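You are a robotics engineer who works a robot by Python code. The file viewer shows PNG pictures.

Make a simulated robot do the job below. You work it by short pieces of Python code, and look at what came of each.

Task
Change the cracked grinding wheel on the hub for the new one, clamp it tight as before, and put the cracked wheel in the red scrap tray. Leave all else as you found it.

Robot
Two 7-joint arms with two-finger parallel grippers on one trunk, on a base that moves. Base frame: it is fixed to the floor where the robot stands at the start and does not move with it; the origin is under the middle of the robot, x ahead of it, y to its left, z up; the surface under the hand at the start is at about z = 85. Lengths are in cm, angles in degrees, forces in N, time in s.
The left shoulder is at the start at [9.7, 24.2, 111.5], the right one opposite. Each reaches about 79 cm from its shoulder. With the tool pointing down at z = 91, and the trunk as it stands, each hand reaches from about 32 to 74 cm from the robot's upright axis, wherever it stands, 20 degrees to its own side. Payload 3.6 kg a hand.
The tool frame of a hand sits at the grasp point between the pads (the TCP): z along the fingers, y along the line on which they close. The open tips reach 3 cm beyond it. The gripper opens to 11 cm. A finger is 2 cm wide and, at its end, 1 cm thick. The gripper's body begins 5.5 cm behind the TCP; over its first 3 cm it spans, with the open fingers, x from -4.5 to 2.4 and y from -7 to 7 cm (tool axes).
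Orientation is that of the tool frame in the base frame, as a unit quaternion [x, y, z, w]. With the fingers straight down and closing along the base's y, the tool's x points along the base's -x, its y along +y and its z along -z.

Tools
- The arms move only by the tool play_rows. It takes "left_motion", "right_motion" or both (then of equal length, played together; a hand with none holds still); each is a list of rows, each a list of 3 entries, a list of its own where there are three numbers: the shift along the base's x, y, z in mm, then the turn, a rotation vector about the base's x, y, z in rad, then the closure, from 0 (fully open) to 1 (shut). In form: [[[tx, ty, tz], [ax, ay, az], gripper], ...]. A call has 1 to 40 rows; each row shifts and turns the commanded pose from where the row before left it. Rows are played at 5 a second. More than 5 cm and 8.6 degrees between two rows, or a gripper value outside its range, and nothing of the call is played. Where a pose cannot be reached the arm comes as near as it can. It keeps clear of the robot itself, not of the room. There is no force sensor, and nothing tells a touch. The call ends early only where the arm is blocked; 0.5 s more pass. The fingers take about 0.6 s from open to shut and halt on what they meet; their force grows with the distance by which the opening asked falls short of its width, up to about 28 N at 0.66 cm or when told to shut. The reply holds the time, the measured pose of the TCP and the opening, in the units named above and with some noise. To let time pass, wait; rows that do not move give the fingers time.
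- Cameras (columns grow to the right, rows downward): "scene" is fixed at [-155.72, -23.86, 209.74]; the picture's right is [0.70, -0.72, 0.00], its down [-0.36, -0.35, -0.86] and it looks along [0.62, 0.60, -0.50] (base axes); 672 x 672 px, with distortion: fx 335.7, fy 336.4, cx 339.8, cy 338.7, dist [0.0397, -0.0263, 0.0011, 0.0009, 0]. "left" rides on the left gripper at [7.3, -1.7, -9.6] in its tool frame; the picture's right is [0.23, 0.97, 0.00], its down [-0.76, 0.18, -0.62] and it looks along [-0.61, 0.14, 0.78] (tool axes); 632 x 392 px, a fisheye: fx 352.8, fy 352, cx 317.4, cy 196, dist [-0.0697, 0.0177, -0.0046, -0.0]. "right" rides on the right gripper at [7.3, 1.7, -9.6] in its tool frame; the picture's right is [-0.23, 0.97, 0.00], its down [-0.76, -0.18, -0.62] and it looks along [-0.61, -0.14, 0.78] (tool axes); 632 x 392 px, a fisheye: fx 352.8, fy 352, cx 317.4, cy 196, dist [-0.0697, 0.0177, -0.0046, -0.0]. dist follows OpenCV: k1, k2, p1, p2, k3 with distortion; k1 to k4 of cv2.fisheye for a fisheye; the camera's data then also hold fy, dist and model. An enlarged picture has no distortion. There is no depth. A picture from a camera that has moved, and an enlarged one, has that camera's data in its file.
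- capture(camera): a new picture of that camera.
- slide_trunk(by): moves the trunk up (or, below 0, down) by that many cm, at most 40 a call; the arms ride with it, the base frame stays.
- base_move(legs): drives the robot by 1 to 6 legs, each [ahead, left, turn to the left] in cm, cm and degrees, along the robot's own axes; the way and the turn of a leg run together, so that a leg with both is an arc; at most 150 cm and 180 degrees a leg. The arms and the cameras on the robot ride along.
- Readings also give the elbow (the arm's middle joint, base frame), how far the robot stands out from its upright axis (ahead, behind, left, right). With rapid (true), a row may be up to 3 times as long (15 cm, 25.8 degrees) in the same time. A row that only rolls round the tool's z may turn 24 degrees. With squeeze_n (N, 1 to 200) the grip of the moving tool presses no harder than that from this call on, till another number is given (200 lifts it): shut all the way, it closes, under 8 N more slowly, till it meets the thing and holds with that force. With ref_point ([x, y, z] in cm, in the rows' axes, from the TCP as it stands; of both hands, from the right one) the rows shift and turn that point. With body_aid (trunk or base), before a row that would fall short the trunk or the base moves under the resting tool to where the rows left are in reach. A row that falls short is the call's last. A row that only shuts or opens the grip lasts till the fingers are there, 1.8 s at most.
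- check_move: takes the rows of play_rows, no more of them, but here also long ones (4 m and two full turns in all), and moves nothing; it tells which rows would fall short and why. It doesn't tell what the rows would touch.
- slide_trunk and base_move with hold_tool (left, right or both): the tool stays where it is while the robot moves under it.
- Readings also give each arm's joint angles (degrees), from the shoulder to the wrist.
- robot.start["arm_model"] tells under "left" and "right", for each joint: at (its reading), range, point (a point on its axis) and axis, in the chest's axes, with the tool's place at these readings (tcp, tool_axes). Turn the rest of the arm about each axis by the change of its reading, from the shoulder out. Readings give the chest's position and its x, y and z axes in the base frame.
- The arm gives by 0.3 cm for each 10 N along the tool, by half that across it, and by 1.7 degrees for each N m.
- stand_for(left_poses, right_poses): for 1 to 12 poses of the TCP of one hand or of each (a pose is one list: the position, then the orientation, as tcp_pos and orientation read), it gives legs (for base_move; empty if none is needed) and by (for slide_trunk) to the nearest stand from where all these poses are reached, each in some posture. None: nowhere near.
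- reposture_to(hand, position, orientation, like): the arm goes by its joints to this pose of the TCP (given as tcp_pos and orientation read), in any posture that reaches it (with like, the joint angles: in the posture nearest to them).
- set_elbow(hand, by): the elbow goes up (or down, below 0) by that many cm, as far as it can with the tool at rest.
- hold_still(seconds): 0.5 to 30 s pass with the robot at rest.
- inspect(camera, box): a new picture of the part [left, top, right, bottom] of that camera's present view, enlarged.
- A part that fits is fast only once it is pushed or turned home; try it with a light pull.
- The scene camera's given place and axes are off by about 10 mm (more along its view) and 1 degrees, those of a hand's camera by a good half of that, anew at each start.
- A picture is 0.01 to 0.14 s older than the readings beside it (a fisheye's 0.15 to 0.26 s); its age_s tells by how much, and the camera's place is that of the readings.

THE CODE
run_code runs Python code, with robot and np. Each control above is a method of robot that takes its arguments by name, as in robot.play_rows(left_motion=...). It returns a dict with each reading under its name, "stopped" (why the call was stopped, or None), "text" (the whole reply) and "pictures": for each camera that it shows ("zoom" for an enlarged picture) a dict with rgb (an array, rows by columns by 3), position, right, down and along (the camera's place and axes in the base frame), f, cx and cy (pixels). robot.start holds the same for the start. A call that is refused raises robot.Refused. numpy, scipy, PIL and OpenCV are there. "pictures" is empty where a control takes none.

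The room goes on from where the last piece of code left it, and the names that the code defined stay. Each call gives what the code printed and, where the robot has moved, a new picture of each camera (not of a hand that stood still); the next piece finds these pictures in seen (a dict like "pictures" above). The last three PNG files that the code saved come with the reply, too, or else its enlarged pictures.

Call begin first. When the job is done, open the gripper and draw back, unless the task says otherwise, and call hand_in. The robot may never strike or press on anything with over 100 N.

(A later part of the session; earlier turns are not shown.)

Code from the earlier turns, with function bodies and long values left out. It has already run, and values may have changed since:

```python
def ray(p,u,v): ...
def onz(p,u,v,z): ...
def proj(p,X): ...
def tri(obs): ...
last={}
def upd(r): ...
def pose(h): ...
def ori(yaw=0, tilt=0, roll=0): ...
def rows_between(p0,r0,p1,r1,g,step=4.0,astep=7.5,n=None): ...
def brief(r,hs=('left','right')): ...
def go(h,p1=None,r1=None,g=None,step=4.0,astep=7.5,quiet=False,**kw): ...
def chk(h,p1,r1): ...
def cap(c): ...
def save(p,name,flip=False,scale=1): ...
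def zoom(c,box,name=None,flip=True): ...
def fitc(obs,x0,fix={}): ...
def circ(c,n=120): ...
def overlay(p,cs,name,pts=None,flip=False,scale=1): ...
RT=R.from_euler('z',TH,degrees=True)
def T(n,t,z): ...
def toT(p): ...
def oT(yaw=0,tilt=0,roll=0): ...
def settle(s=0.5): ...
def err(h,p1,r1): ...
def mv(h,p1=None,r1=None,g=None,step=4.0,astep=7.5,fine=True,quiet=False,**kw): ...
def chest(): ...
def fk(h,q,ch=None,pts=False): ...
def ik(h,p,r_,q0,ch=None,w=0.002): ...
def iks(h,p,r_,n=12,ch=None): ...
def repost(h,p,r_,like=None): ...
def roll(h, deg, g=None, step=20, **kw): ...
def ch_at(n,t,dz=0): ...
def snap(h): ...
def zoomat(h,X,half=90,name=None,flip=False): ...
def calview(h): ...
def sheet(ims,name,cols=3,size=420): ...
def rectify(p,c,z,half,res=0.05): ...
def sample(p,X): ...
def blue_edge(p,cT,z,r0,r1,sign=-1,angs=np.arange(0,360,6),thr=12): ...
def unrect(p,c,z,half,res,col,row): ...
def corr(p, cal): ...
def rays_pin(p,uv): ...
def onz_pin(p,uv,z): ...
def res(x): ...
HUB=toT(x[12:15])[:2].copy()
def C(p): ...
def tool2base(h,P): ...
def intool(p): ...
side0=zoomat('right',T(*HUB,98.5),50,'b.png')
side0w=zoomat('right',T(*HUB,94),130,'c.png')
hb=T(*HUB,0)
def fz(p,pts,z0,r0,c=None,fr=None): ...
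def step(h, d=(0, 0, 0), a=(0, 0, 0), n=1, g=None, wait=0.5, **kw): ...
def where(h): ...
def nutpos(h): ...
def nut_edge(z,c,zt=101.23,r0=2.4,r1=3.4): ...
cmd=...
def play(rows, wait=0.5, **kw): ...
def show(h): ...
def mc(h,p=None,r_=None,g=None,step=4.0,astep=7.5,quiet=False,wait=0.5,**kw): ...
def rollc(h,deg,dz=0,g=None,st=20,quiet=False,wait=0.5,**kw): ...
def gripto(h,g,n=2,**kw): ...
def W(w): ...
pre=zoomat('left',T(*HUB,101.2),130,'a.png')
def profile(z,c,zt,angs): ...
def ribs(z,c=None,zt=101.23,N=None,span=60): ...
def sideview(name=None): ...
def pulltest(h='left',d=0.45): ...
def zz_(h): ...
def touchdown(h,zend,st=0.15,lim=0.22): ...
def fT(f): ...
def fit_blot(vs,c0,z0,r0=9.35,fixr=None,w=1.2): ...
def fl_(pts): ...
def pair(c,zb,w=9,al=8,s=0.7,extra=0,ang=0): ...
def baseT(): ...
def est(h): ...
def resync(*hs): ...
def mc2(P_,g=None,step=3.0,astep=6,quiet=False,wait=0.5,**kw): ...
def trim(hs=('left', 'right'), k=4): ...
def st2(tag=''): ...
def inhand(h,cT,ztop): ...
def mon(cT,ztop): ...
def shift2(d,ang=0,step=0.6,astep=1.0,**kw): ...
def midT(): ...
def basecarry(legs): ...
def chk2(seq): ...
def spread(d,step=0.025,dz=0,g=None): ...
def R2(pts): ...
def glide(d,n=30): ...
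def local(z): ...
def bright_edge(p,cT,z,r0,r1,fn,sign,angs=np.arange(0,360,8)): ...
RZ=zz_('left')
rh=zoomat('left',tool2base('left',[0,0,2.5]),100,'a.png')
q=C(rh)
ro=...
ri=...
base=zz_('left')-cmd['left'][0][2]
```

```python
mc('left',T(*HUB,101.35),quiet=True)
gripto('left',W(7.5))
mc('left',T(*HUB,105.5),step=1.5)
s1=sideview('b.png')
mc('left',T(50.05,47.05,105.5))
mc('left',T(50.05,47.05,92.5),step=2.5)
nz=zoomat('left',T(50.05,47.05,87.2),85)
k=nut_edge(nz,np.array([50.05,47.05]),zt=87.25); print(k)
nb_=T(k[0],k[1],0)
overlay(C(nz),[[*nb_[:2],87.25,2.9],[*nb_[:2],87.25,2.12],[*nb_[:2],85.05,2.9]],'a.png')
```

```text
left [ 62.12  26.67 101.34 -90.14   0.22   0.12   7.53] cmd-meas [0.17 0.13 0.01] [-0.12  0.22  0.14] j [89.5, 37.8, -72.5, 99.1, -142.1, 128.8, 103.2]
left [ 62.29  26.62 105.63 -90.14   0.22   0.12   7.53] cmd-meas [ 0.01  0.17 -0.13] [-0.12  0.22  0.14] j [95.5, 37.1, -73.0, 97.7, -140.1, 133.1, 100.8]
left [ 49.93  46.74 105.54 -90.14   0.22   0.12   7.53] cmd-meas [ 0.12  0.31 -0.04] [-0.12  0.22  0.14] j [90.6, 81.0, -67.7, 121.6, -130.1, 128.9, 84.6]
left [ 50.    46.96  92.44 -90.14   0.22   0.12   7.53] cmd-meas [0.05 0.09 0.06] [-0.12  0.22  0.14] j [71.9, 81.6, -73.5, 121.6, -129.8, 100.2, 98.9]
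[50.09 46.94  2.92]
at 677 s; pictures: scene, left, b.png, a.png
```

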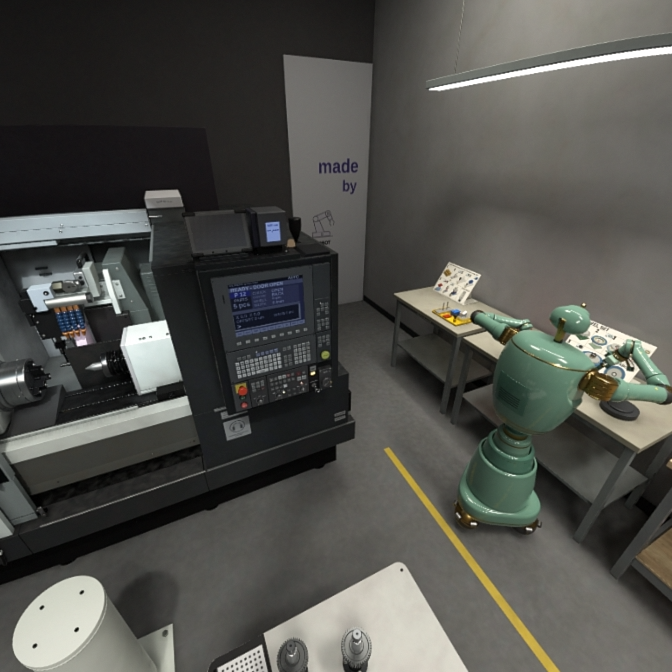

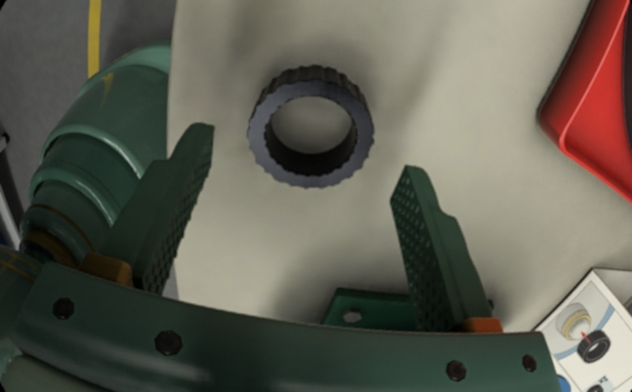

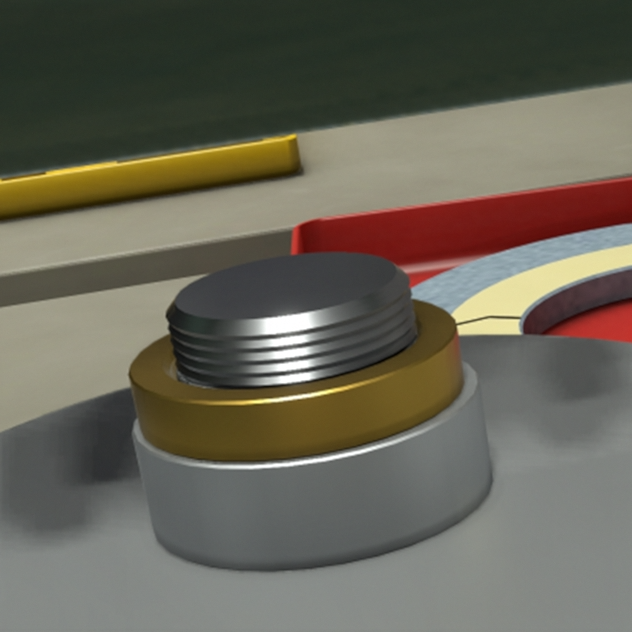

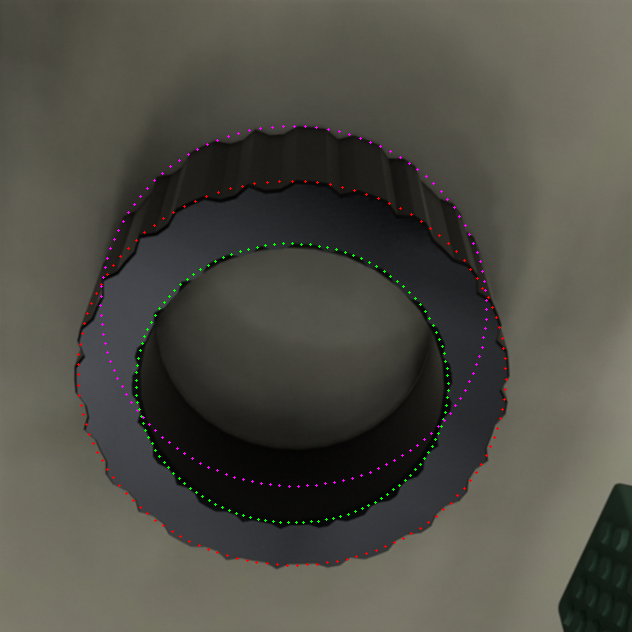

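```python
print(toT(last['left_elbow']))
mc('left',T(50.09,46.94,96),step=2)
r=upd(robot.set_elbow(hand='left',by=6)); settle(); print(r['stopped'],toT(last['left_elbow'])); show('left')
trim(('left',))
mc('left',T(50.09,46.94,91),oT(-90,0),step=2)
mc('left',T(50.09,46.94,88.2),oT(-90,0),step=1)
gripto('left',W(6.1),n=2)
gripto('left',1.0,n=3)
NZ=zz_('left'); print(NZ)
mc('left',T(50.09,46.94,91),step=0.7)
mc('left',T(50.09,46.94,105.5),step=2.5)
mc('left',T(*HUB,105.5),oT(-75,0),step=2.5)
mc('left',T(*HUB,103.6),step=0.6)
nh=zoomat('left',tool2base('left',[0,0,1.5]),105,'a.png')
s1=sideview('b.png')
```

```text
[ 25.82  63.03 115.21]
left [ 50.01  46.84  95.87 -90.14   0.22   0.12   7.53] cmd-meas [0.08 0.1  0.13] [-0.12  0.22  0.14] j [75.7, 81.9, -70.8, 122.5, -129.2, 107.4, 95.7]
None [ 26.77  62.67 121.52]
left [ 50.01  46.83  95.87 -90.14   0.22   0.12   7.53] cmd-meas [0.08 0.11 0.13] [-0.12  0.22  0.14] j [138.2, 78.3, -140.2, 122.2, -117.0, 91.3, 103.4]
trim left [-0.07 -0.09 -0.04] [ 0.12 -0.22 -0.14]
left [ 50.07  46.87  91.24 -89.98  -0.03   0.16   7.53] cmd-meas [ 0.02  0.07 -0.24] [-0.16 -0.03 -0.02] j [123.1, 79.1, -130.7, 121.4, -120.8, 87.2, 106.0]
left [ 50.21  47.01  88.3  -90.14  -0.03   0.16   7.53] cmd-meas [-0.12 -0.07 -0.1 ] [-0.16 -0.03  0.14] j [120.2, 78.0, -132.1, 120.1, -121.1, 82.1, 108.4]
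left [ 50.17  47.07  88.25 -90.14  -0.03   0.16   6.13] cmd-meas [-0.08 -0.13 -0.05] [-0.16 -0.03  0.14] j [120.2, 78.1, -132.1, 120.1, -121.1, 82.0, 108.3]
left [ 50.08  47.08  88.31 -90.14  -0.03   0.16   5.75] cmd-meas [ 0.01 -0.14 -0.11] [-0.16 -0.03  0.14] j [120.1, 77.9, -132.0, 120.0, -121.0, 82.1, 108.3]
88.33145792275126
left [ 50.25  47.    90.96 -90.14  -0.03   0.16   5.75] cmd-meas [-0.16 -0.06  0.04] [-0.16 -0.03  0.14] j [117.5, 79.2, -125.7, 120.5, -121.6, 87.4, 105.6]
left [ 50.24  46.88 105.52 -90.14  -0.03   0.16   5.75] cmd-meas [-0.15  0.06 -0.02] [-0.16 -0.03  0.14] j [133.2, 80.2, -113.7, 120.6, -120.1, 118.4, 89.7]
left [ 62.12  27.01 105.63 -75.11  -0.05   0.15   5.75] cmd-meas [ 0.17 -0.21 -0.13] [-0.15 -0.05  0.11] j [119.5, 38.1, -103.8, 97.7, -107.8, 105.5, 128.8]
left [ 62.24  26.97 103.66 -75.12  -0.2    0.1    5.75] cmd-meas [ 0.05 -0.17 -0.06] [-0.1  -0.2   0.11] j [117.2, 38.3, -104.0, 98.7, -108.8, 103.4, 130.7]
at 700 s; pictures: scene, left, a.png, b.png
```

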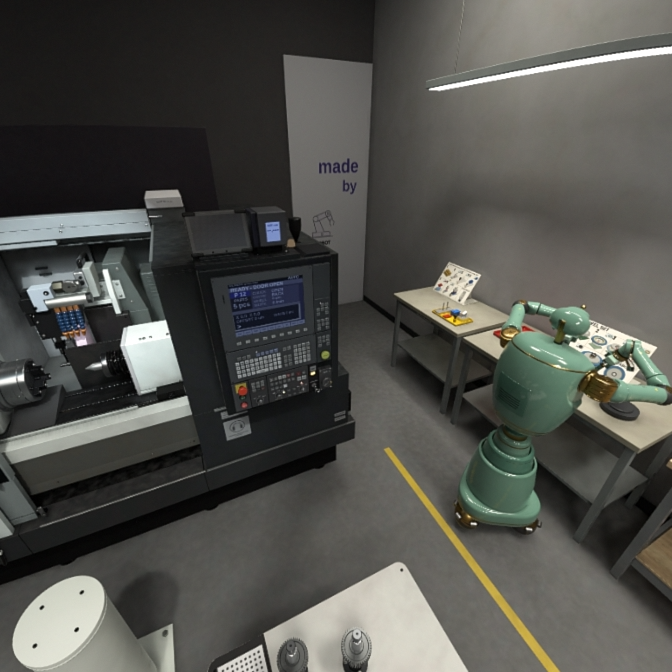

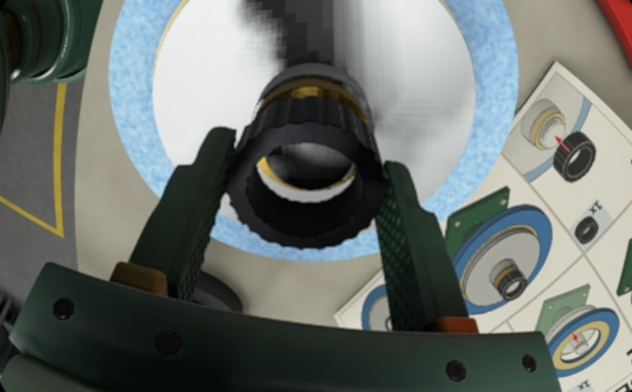

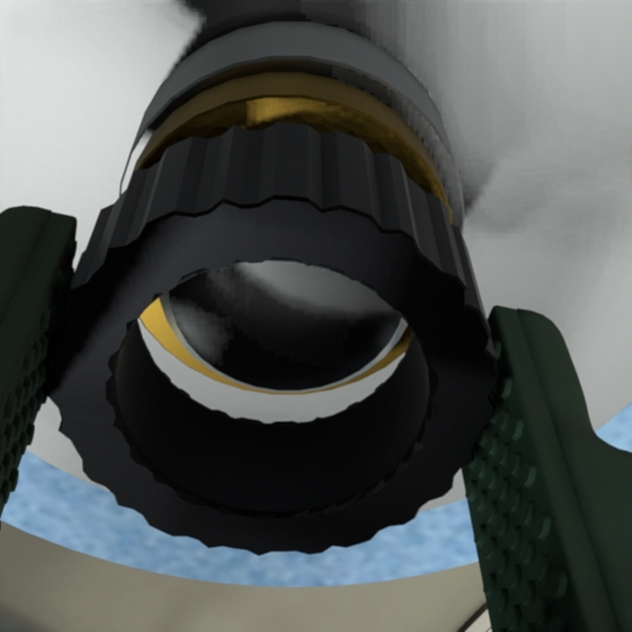

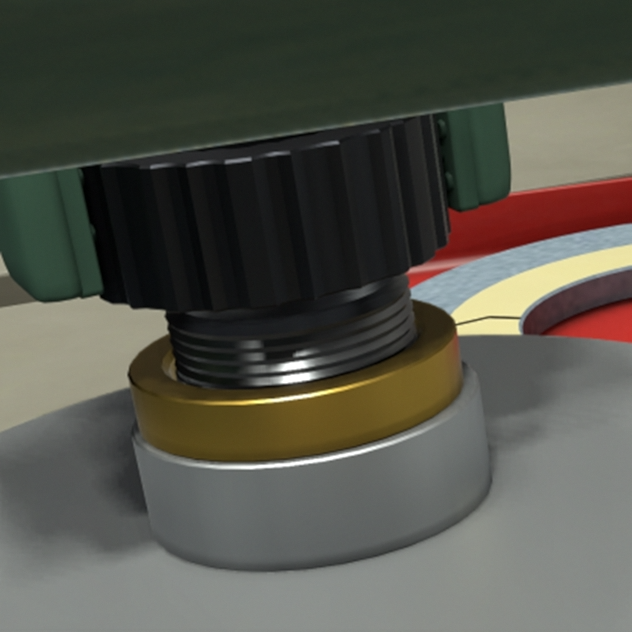

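```python
q=C(nh)
no=[(62,432),(84,473),(118,505),(157,528),(212,546),(262,553),(310,551),(365,540),(412,518),(450,488),(275,196),(222,201),(172,214),(128,236),(97,268),(350,207),(405,231),(450,275),(482,325)]
print('nut top',fT(fitc([(q,no)],[*hb[:2],102.6,2.92],{'r':2.92})))
print('nut top',fT(fitc([(q,no)],[*hb[:2],102.6,2.92],{'z':102.55})))
print('nut bot in',fT(fitc([(q,[(140,322),(160,365),(200,397),(250,418),(290,422),(340,411),(385,382),(410,345)])],[*hb[:2],100.4,2.12],{'z':100.35})))
print('spindle',fT(fitc([(q,[(168,295),(185,340),(225,375),(280,389),(335,380),(378,352),(400,318)])],[*hb[:2],100,1.83],{'z':100.0})))
print('tool frame',fitc([(intool(nh),no)],[0,0,1.1,2.92],{'r':2.92}))
```

```text
nut top [ 62.09  26.77 102.64   2.92   0.03]
nut top [ 62.12  26.71 102.55   2.95   0.03]
nut bot in [ 62.16  26.73 100.35   2.12   0.02]
spindle [ 62.2   26.86 100.     1.82   0.01]
tool frame (array([-0.15, -0.19,  1.01,  2.92]), np.float64(0.026))
at 700 s; pictures: none, as the robot has not moved
```

```python
cmd['left'][0]=cmd['left'][0]-T(0.07,0.1,0)
mc('left',T(*HUB,103.5),step=0.2)
base=zz_('left')-cmd['left'][0][2]
for zt in (103.35,103.2,103.05,102.9,102.75):
    mc('left',T(*HUB,zt),step=0.15,quiet=True); d=zz_('left')-zt-base; print(zt,where('left'),round(d,2))
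    if d>0.17: break
ims=[sideview()]
back=0
for i in range(3):
    rollc('left',-85,dz=-0.04,st=8); back+=85; ims.append(sideview())
sheet([np.rot90(i['rgb'],2) for i in ims],'a.png',4,400)
```

```text
left [ 62.29  26.92 103.63 -75.12  -0.2    0.1    5.75] cmd-meas [ 0.   -0.13 -0.13] [-0.1  -0.2   0.11] j [117.1, 38.1, -104.0, 98.1, -108.8, 103.4, 130.3]
103.35 [ 62.38  26.93 103.4  -75.12  -0.2    0.1    5.75] -0.08
103.2 [ 62.33  26.79 103.19 -75.12  -0.2    0.1    5.75] -0.12
103.05 [ 62.38  26.99 103.12 -75.12  -0.2    0.1    5.75] -0.09
102.9 [ 62.31  26.81 102.88 -75.11  -0.1    0.31   5.75] -0.15
102.75 [ 62.31  26.81 102.88 -75.2   -0.25   0.26   5.75] 0.01
left [  62.35   26.78  102.83 -159.77    0.24    0.34    5.75] cmd-meas [-0.06  0.02 -0.12] [-0.33  0.24 -0.23] j [119.8, 37.4, -109.1, 98.6, -105.0, 98.2, 47.7]
left [ 62.4   26.81 102.84 114.93   0.17  -0.19   5.75] cmd-meas [-0.11 -0.01 -0.17] [0.19 0.17 0.07] j [124.0, 36.6, -114.3, 99.1, -99.8, 93.5, -36.7]
left [ 62.35  26.83 102.8   29.86  -0.26  -0.25   5.75] cmd-meas [-0.05 -0.03 -0.17] [ 0.25 -0.26  0.14] j [125.5, 35.8, -116.6, 98.7, -97.4, 91.9, -121.7]
at 715 s; pictures: scene, left, a.png
```

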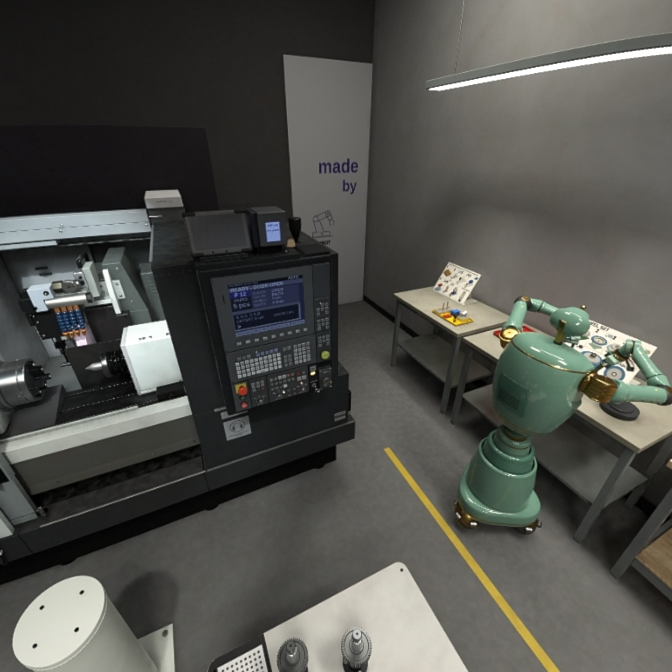

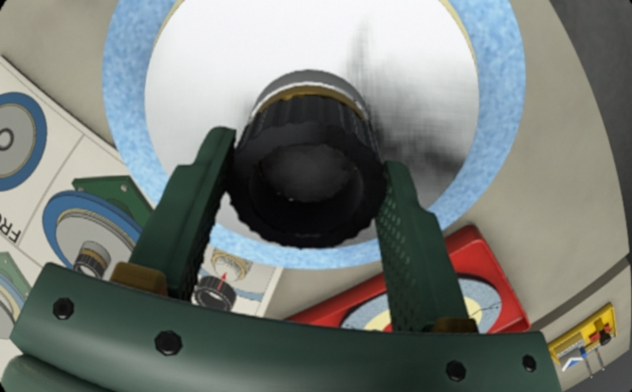

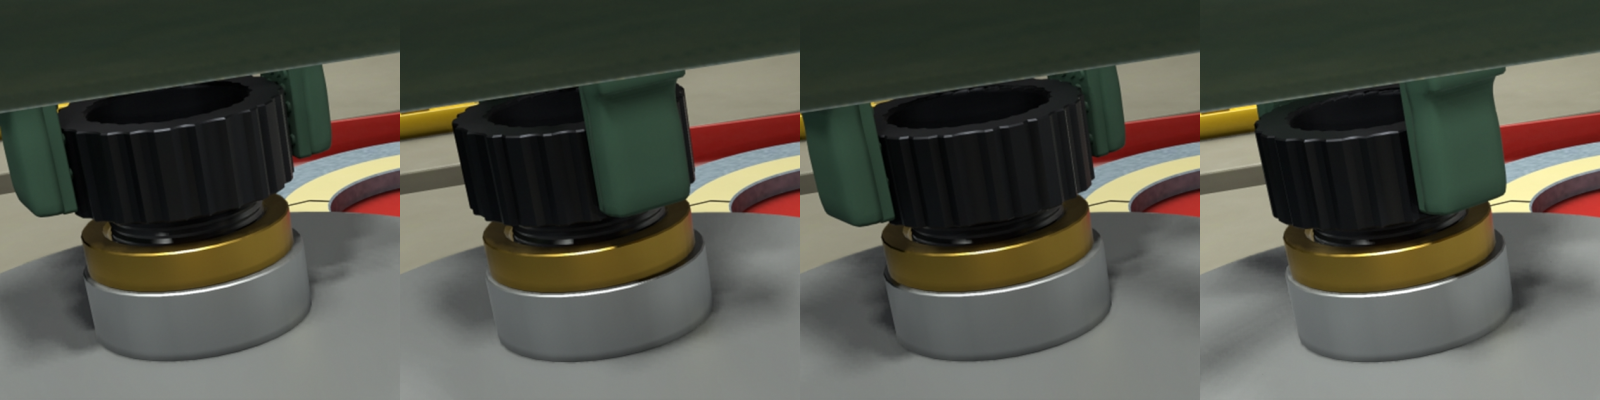

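```python
fr=pulltest(d=0.55); show('left'); s1=sideview('a.png')
```

```text
pull 0.01 0.13 held turned 1530
left [ 62.36  26.82 102.81  29.86  -0.31  -0.15   5.75] cmd-meas [-0.07 -0.03 -0.18] [ 0.15 -0.31  0.14] j [124.0, 35.5, -116.7, 98.1, -97.8, 91.2, -121.6]
at 717 s; pictures: scene, a.png
```

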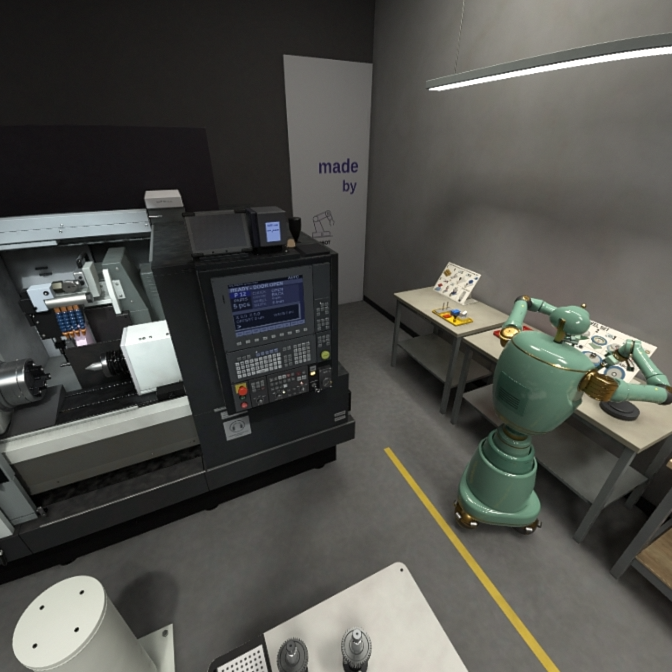

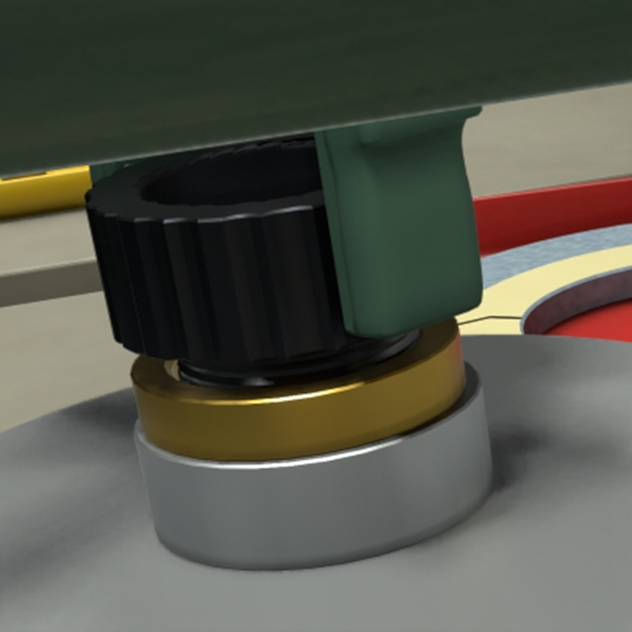

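```python
left_deg=1350; ims=[]
for s_ in range(4):
    gripto('left',W(7.5)) if s_==0 else play({'left':[[[0,0,0],[0,0,0],W(7.5)]]*2})
    rollc('left',270,quiet=True)
    mc('left',T(*HUB,101.9+left_deg/360*0.2),oT(-60,0),quiet=True)
    play({'left':[[[0,0,0],[0,0,0],W(6.1)]]*2+[[[0,0,0],[0,0,0],1.0]]*3})
    a=ribs(zoomat('left',T(*HUB,101.2+left_deg/1800),130),zt=101.23+left_deg/1800,N=24)
    rollc('left',-270,dz=-0.15,st=10); left_deg-=270
    b=ribs(zoomat('left',T(*HUB,101.2+left_deg/1800),130),zt=101.23+left_deg/1800,N=24)
    print(left_deg,np.round(a,1),np.round(b,1))
    ims.append(sideview())
    if abs(where('left')[3]-30)>1.5: print('resistance'); break
sheet([np.rot90(i['rgb'],2) for i in ims],'a.png',4,400)
```

```text
left [ 62.34  26.7  102.85  29.86  -0.37  -0.3    7.46] cmd-meas [-0.05  0.1  -0.22] [ 0.3  -0.36  0.14] j [124.0, 35.5, -116.7, 97.9, -97.8, 91.4, -121.9]
left [ 62.21  26.79 102.75  29.86  -0.11  -0.31   5.73] cmd-meas [ 0.08  0.01 -0.25] [ 0.31 -0.11  0.14] j [123.3, 35.9, -115.8, 98.4, -98.8, 91.5, -121.4]
1080 [8.5 2.6] [9.4 2.6]
left [ 62.38  26.87 102.43  29.75   0.15  -0.31   5.74] cmd-meas [-0.09 -0.08 -0.08] [0.31 0.15 0.25] j [121.1, 36.2, -114.7, 98.2, -100.6, 91.6, -121.1]
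810 [5.4 2.4] [6.8 2.5]
left [ 62.21  26.94 102.33  29.98   0.1   -0.21   5.78] cmd-meas [ 0.08 -0.14 -0.13] [0.21 0.1  0.02] j [119.0, 36.5, -113.3, 98.0, -102.3, 92.2, -121.0]
540 [6.8 2.2] [5.5 2.3]
left [ 62.35  26.83 101.87  30.09   0.1   -0.21   5.71] cmd-meas [-0.05 -0.03  0.18] [ 0.21  0.1  -0.09] j [118.6, 36.2, -113.6, 97.9, -102.4, 91.7, -120.5]
270 [6.2 2.4] [4.9 2.4]
at 774 s; pictures: scene, left, a.png
```

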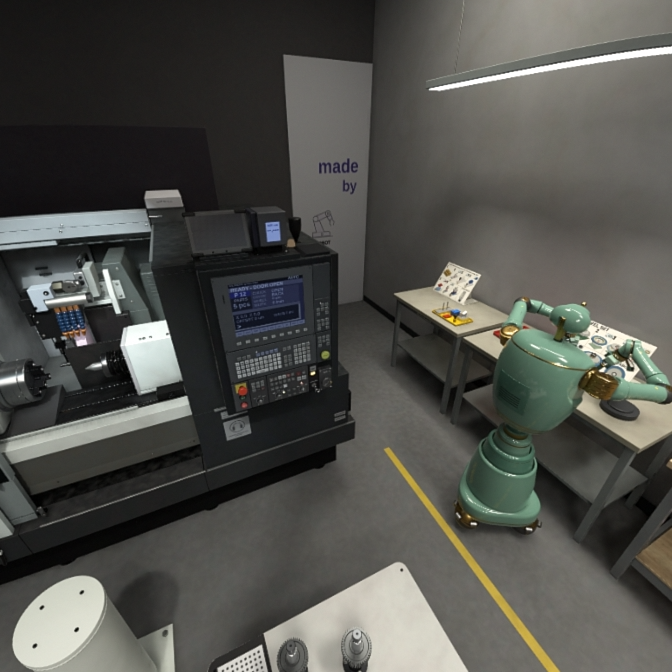

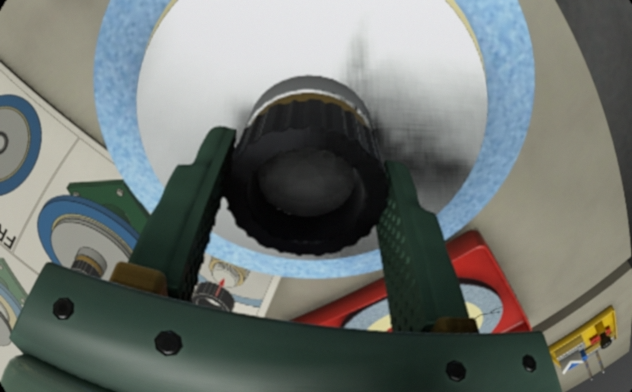

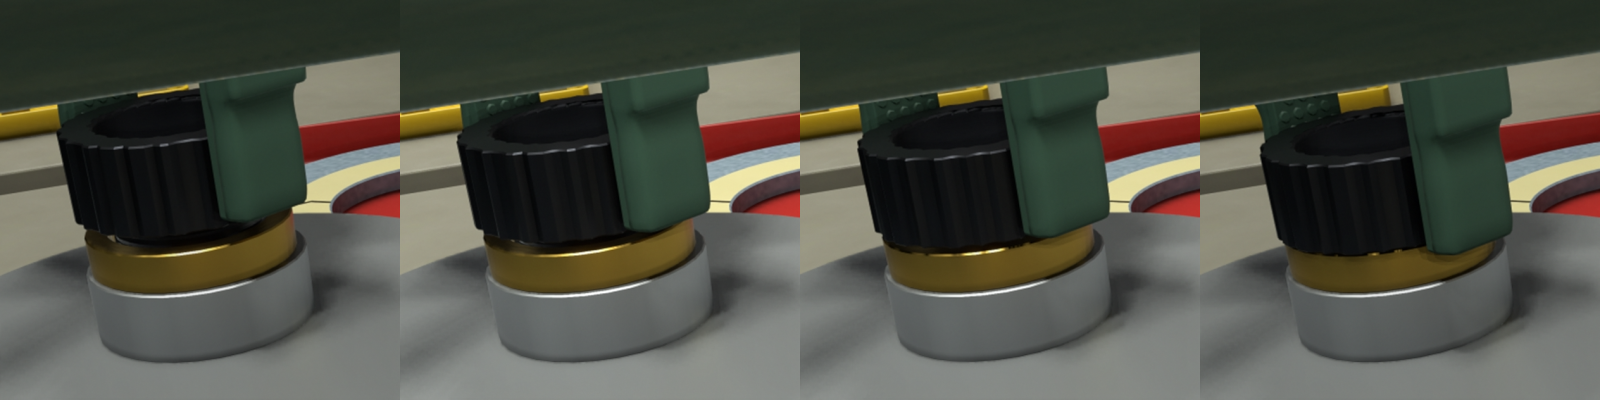

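```python
def cyaw(h):
    m=(RT.inv()*cmd[h][1]).as_matrix(); return np.degrees(np.arctan2(-m[1,0],-m[0,0]))
def wrap(a,p=360): return (a+p/2)%p-p/2
def ribnow():
    z=zoomat('left',T(*HUB,101.2),130)
    k=nut_edge(z,HUB,zt=101.25,r0=2.5,r1=3.3) if False else HUB
    return ribs(z,zt=101.25,N=24)[0],z
play({'left':[[[0,0,0],[0,0,0],W(7.5)]]*2})
rollc('left',270,quiet=True)
mc('left',T(*HUB,101.95),oT(-60,0))
play({'left':[[[0,0,0],[0,0,0],W(6.1)]]*2+[[[0,0,0],[0,0,0],1.0]]*3})
ph,z=ribnow(); stuck=0
for i in range(28):
    rollc('left',-10,dz=-0.005,st=4,quiet=True); left_deg-=10
    p2_,z=ribnow(); lag=wrap(where('left')[3]-cyaw('left')); mvd=wrap(p2_-ph+5,15)-5; ph=p2_
    print(left_deg,'nut moved %.1f'%mvd,'lag %.2f'%lag,'w',last['left_grip_width'],'z',where('left')[2], 'phase %.1f'%ph)
    if mvd>-5 or lag>1.5: stuck+=1
    if stuck>=1: break
save(z,'a.png'); s1=sideview('b.png')
```

```text
left [ 62.42  26.78 101.63 -59.71  -0.11   0.04   7.41] cmd-meas [-0.13  0.02  0.32] [-0.04 -0.11 -0.29] j [103.6, 39.0, -92.8, 97.8, -121.2, 109.3, 143.7]
260 nut moved 2.4 lag 0.31 w 5.74 z 101.66 phase 10.6
at 784 s; pictures: scene, left, a.png, b.png
```

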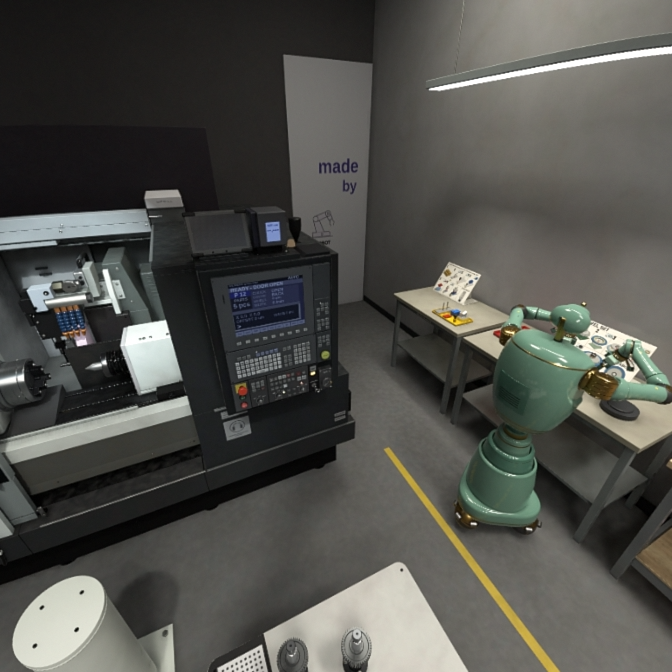

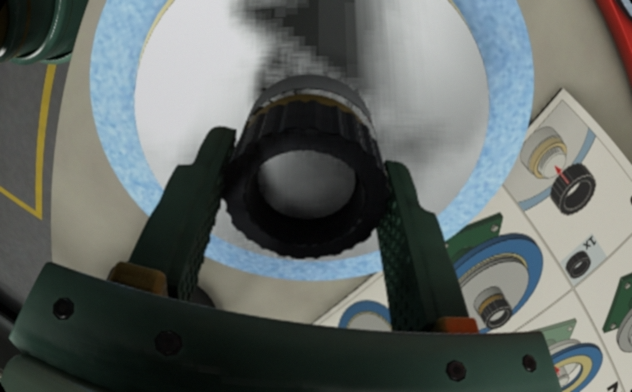

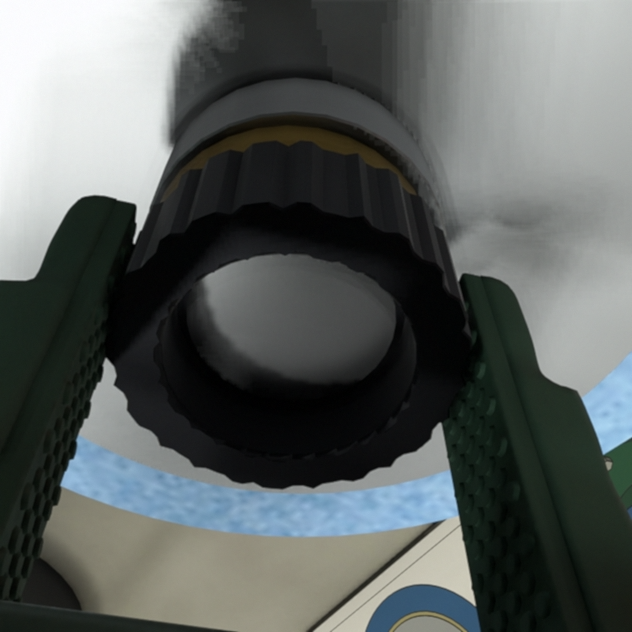

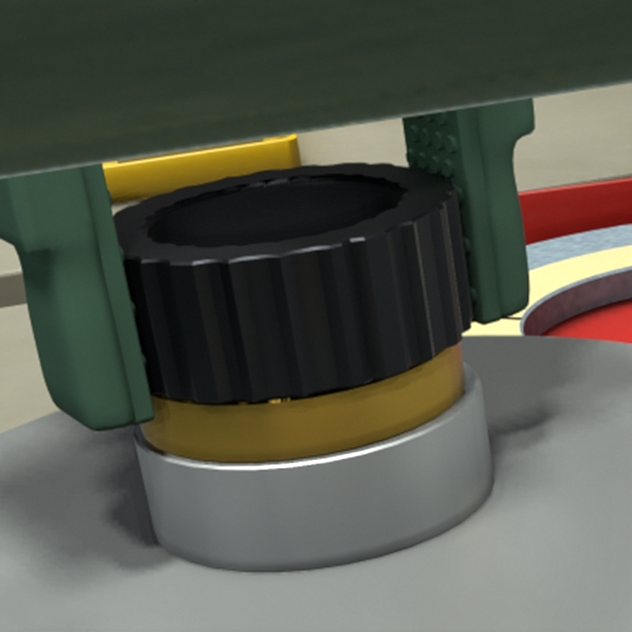

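```python
play({'left':[[[0,0,0],[0,0,0],W(7.0)]]*2})
cmd['left'][0]=cmd['left'][0]+T(0.08,0,-0.3)
mc('left',T(*HUB,102.0))
play({'left':[[[0,0,0],[0,0,0],W(6.1)]]*2+[[[0,0,0],[0,0,0],1.0]]*3})
NB=[190,80,420,310]
def refpic():
    z=dict(zoom('left',NB)); z['tcp'],z['rot']=pose('left'); z['hand']='left'; return z
ref=refpic()
def slipphase():
    z=dict(ref); z['rgb']=zoom('left',NB)['rgb']; return ribs(z,zt=101.3,N=24,span=50)[0],z
ph,z=slipphase(); slip=0
for i in range(27):
    rollc('left',-10,dz=-0.005,st=4,quiet=True); left_deg-=10
    p2_,z=slipphase(); lag=wrap(where('left')[3]-cyaw('left')); d=wrap(p2_-ph-4,15)+4; ph=p2_; slip+=d
    print(left_deg,'slip %.1f total %.1f'%(d,slip),'lag %.2f'%lag,'w',last['left_grip_width'],'z',where('left')[2],'j7',last['left_joint angles'][6])
    if d>3 or lag>1.5: break
save(z,'a.png'); s1=sideview('b.png')
```

```text
left [ 62.53  26.97 101.97 -69.69  -0.21   0.09   6.97] cmd-meas [-0.24 -0.18  0.03] [-0.1  -0.21 -0.31] j [104.8, 39.0, -93.9, 97.8, -120.0, 108.9, 133.9]
250 slip 0.0 total 0.0 lag 0.25 w 5.76 z 101.95 j7 124.3
240 slip -0.0 total 0.0 lag 0.34 w 5.76 z 101.94 j7 114.9
230 slip -0.0 total 0.0 lag 0.55 w 5.76 z 101.93 j7 105.4
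220 slip -0.0 total 0.0 lag 0.45 w 5.76 z 101.93 j7 95.7
210 slip 0.0 total 0.0 lag 0.21 w 5.76 z 101.99 j7 85.7
200 slip 0.0 total 0.0 lag 0.46 w 5.76 z 101.99 j7 76.5
190 slip 0.0 total 0.0 lag 0.14 w 5.76 z 101.98 j7 66.5
180 slip 0.0 total 0.1 lag 0.20 w 5.76 z 101.98 j7 56.5
170 slip -0.0 total 0.1 lag 0.11 w 5.76 z 101.98 j7 46.8
160 slip 0.0 total 0.1 lag 0.82 w 5.76 z 101.98 j7 37.6
150 slip 0.1 total 0.1 lag 1.22 w 5.76 z 101.98 j7 28.6
140 slip 4.8 total 5.0 lag 1.03 w 5.72 z 102.0 j7 18.5
at 806 s; pictures: scene, left, a.png, b.png
```

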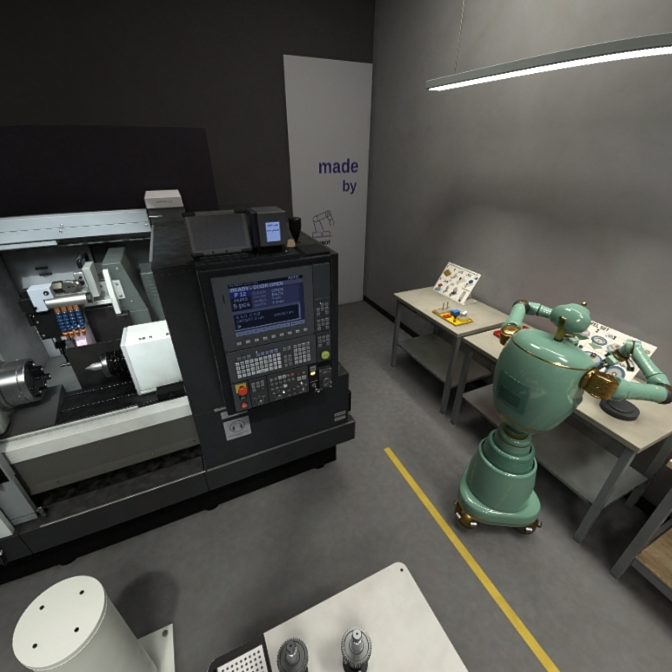

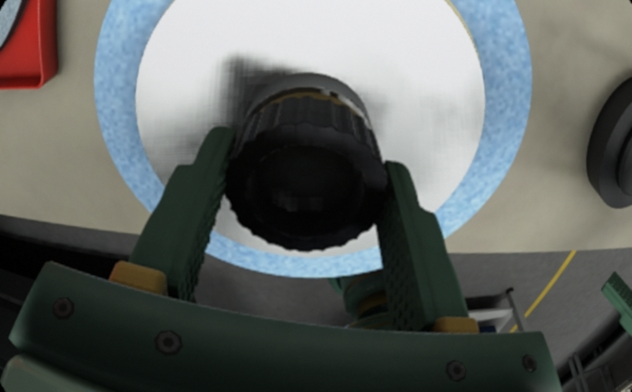

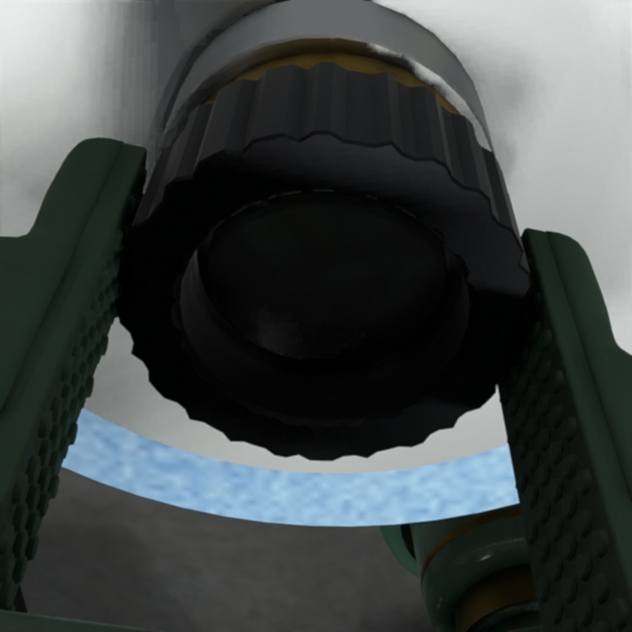

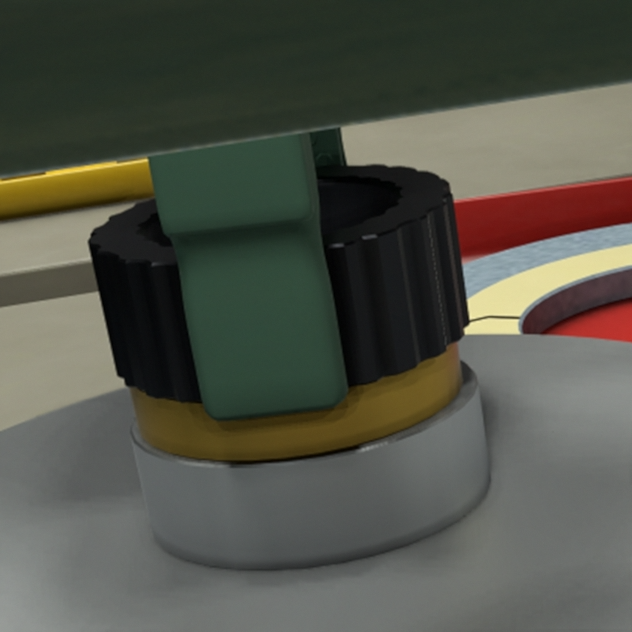

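```python
play({'left':[[[0,0,0],[0,0,0],W(7.0)]]*2}); show('left')
trim(('left',))
y0=cyaw('left')
mc('left',T(62.27,26.78,101.85),oT(y0,0))
k=nut_edge(zoomat('left',T(*HUB,101.2),130),HUB,zt=101.23); print(k)
play({'left':[[[0,0,0],[0,0,0],W(6.1)]]*2+[[[0,0,0],[0,0,0],1.0]]*3}); show('left')
ref=refpic(); ph,z=slipphase(); slip=0
for i in range(8):
    rollc('left',-5,st=2.5,quiet=True)
    p2_,z=slipphase(); lag=wrap(where('left')[3]-cyaw('left')); d=wrap(p2_-ph-2.5,15)+2.5; ph=p2_; slip+=d
    print(5*(i+1),'slip %.1f total %.1f'%(d,slip),'lag %.2f'%lag,'w',last['left_grip_width'],'z',where('left')[2])
s1=sideview('b.png')
```

```text
left [ 62.2   26.87 102.04 170.53  -0.24   0.09   7.05] cmd-meas [ 0.09 -0.07 -0.1 ] [-0.09 -0.24 -0.53] j [112.9, 37.7, -105.8, 97.7, -109.4, 98.6, 17.9]
trim left [0.05 0.12 0.07] [0.09 0.24 0.53]
left [ 62.23  26.93 101.78 170.53   0.14  -0.22   7.05] cmd-meas [ 0.04 -0.15  0.07] [0.22 0.14 0.  ] j [112.7, 38.1, -105.6, 98.2, -109.8, 98.0, 18.5]
[62.33 26.82  2.89]
left [ 62.23  26.91 101.76 170.53   0.01  -0.11   5.74] cmd-meas [ 0.04 -0.13  0.09] [0.11 0.01 0.  ] j [112.6, 37.9, -105.6, 98.1, -109.7, 98.1, 18.4]
5 slip 3.5 total 3.5 lag 0.83 w 5.72 z 101.79
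10 slip 1.2 total 4.7 lag 1.12 w 5.72 z 101.79
15 slip 0.8 total 5.5 lag 1.37 w 5.72 z 101.79
20 slip 2.3 total 7.8 lag 1.09 w 5.72 z 101.78
25 slip 5.0 total 12.8 lag 1.01 w 5.73 z 101.81
30 slip 5.0 total 17.8 lag 0.84 w 5.73 z 101.8
35 slip 4.4 total 22.2 lag 1.00 w 5.75 z 101.78
40 slip 5.3 total 27.5 lag 0.63 w 5.76 z 101.78
at 825 s; pictures: scene, left, b.png
```

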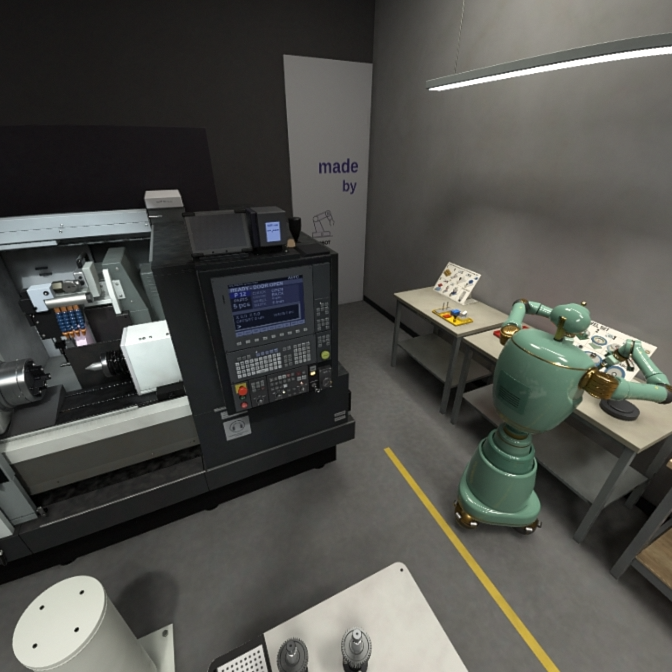

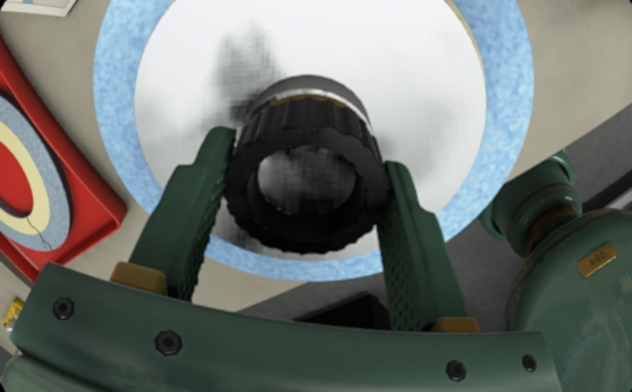

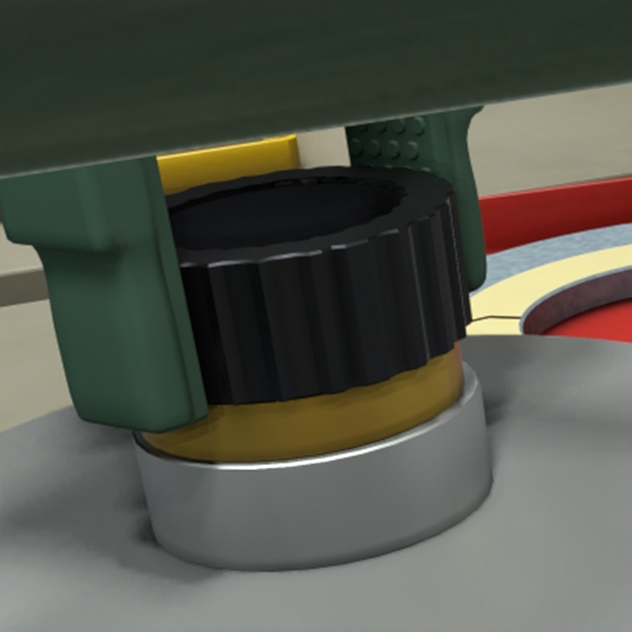

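```python
play({'left':[[[0,0,0],[0,0,0],W(7.0)]]*2})
mc('left',T(62.29,26.76,101.8),oT(cyaw('left'),0),quiet=True)
play({'left':[[[0,0,0],[0,0,0],W(6.1)]]*2+[[[0,0,0],[0,0,0],1.0]]*3})
ref=refpic(); ph,z=slipphase(); slip=0
for i in range(8):
    rollc('left',-4,st=2,quiet=True)
    p2_,z=slipphase(); lag=wrap(where('left')[3]-cyaw('left')); d=wrap(p2_-ph-2,15)+2; ph=p2_; slip+=d
    print(4*(i+1),'slip %.1f total %.1f'%(d,slip),'lag %.2f'%lag,'w',last['left_grip_width'])
play({'left':[[[0,0,0],[0,0,0],W(8.0)]]*2})
rollc('left',wrap(30-cyaw('left')),quiet=True)
mc('left',T(*HUB,101.9),oT(-330,0))
post=zoomat('left',T(*HUB,101.2),130); print(ribs(post,N=24))
mc('left',T(*HUB,110),step=2)
side1=zoomat('right',T(*HUB,98.5),50); side1w=zoomat('right',T(*HUB,94),130)
sheet([pre,post],'a.png',2,632)
sheet([np.rot90(i['rgb'],2) for i in (side0,side1)],'b.png',2,632)
sheet([np.rot90(i['rgb'],2) for i in (side0w,side1w)],'c.png',2,632)
```

```text
4 slip 3.6 total 3.6 lag 0.44 w 5.75
8 slip 2.9 total 6.4 lag 0.93 w 5.68
12 slip 4.1 total 10.5 lag 0.94 w 5.72
16 slip 4.0 total 14.5 lag 0.48 w 5.71
20 slip 3.8 total 18.4 lag 0.59 w 5.7
24 slip 3.3 total 21.6 lag 1.11 w 5.76
28 slip 4.1 total 25.7 lag 0.73 w 5.75
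32 slip 3.8 total 29.5 lag 0.91 w 5.76
left [ 62.12  26.83 101.97  30.09  -0.41  -0.2    7.95] cmd-meas [ 0.17 -0.03 -0.07] [ 0.2  -0.41 -0.09] j [118.6, 36.2, -113.9, 97.7, -101.8, 91.6, -120.8]
(np.float64(2.511679013337489), np.float64(2.4789466037352517))
left [ 62.41  26.7  110.09  30.09  -0.41  -0.2    7.95] cmd-meas [-0.11  0.1  -0.09] [ 0.2  -0.41 -0.09] j [128.9, 35.2, -112.2, 94.5, -97.4, 102.3, -128.3]
at 845 s; pictures: scene, left, a.png, b.png, c.png
```

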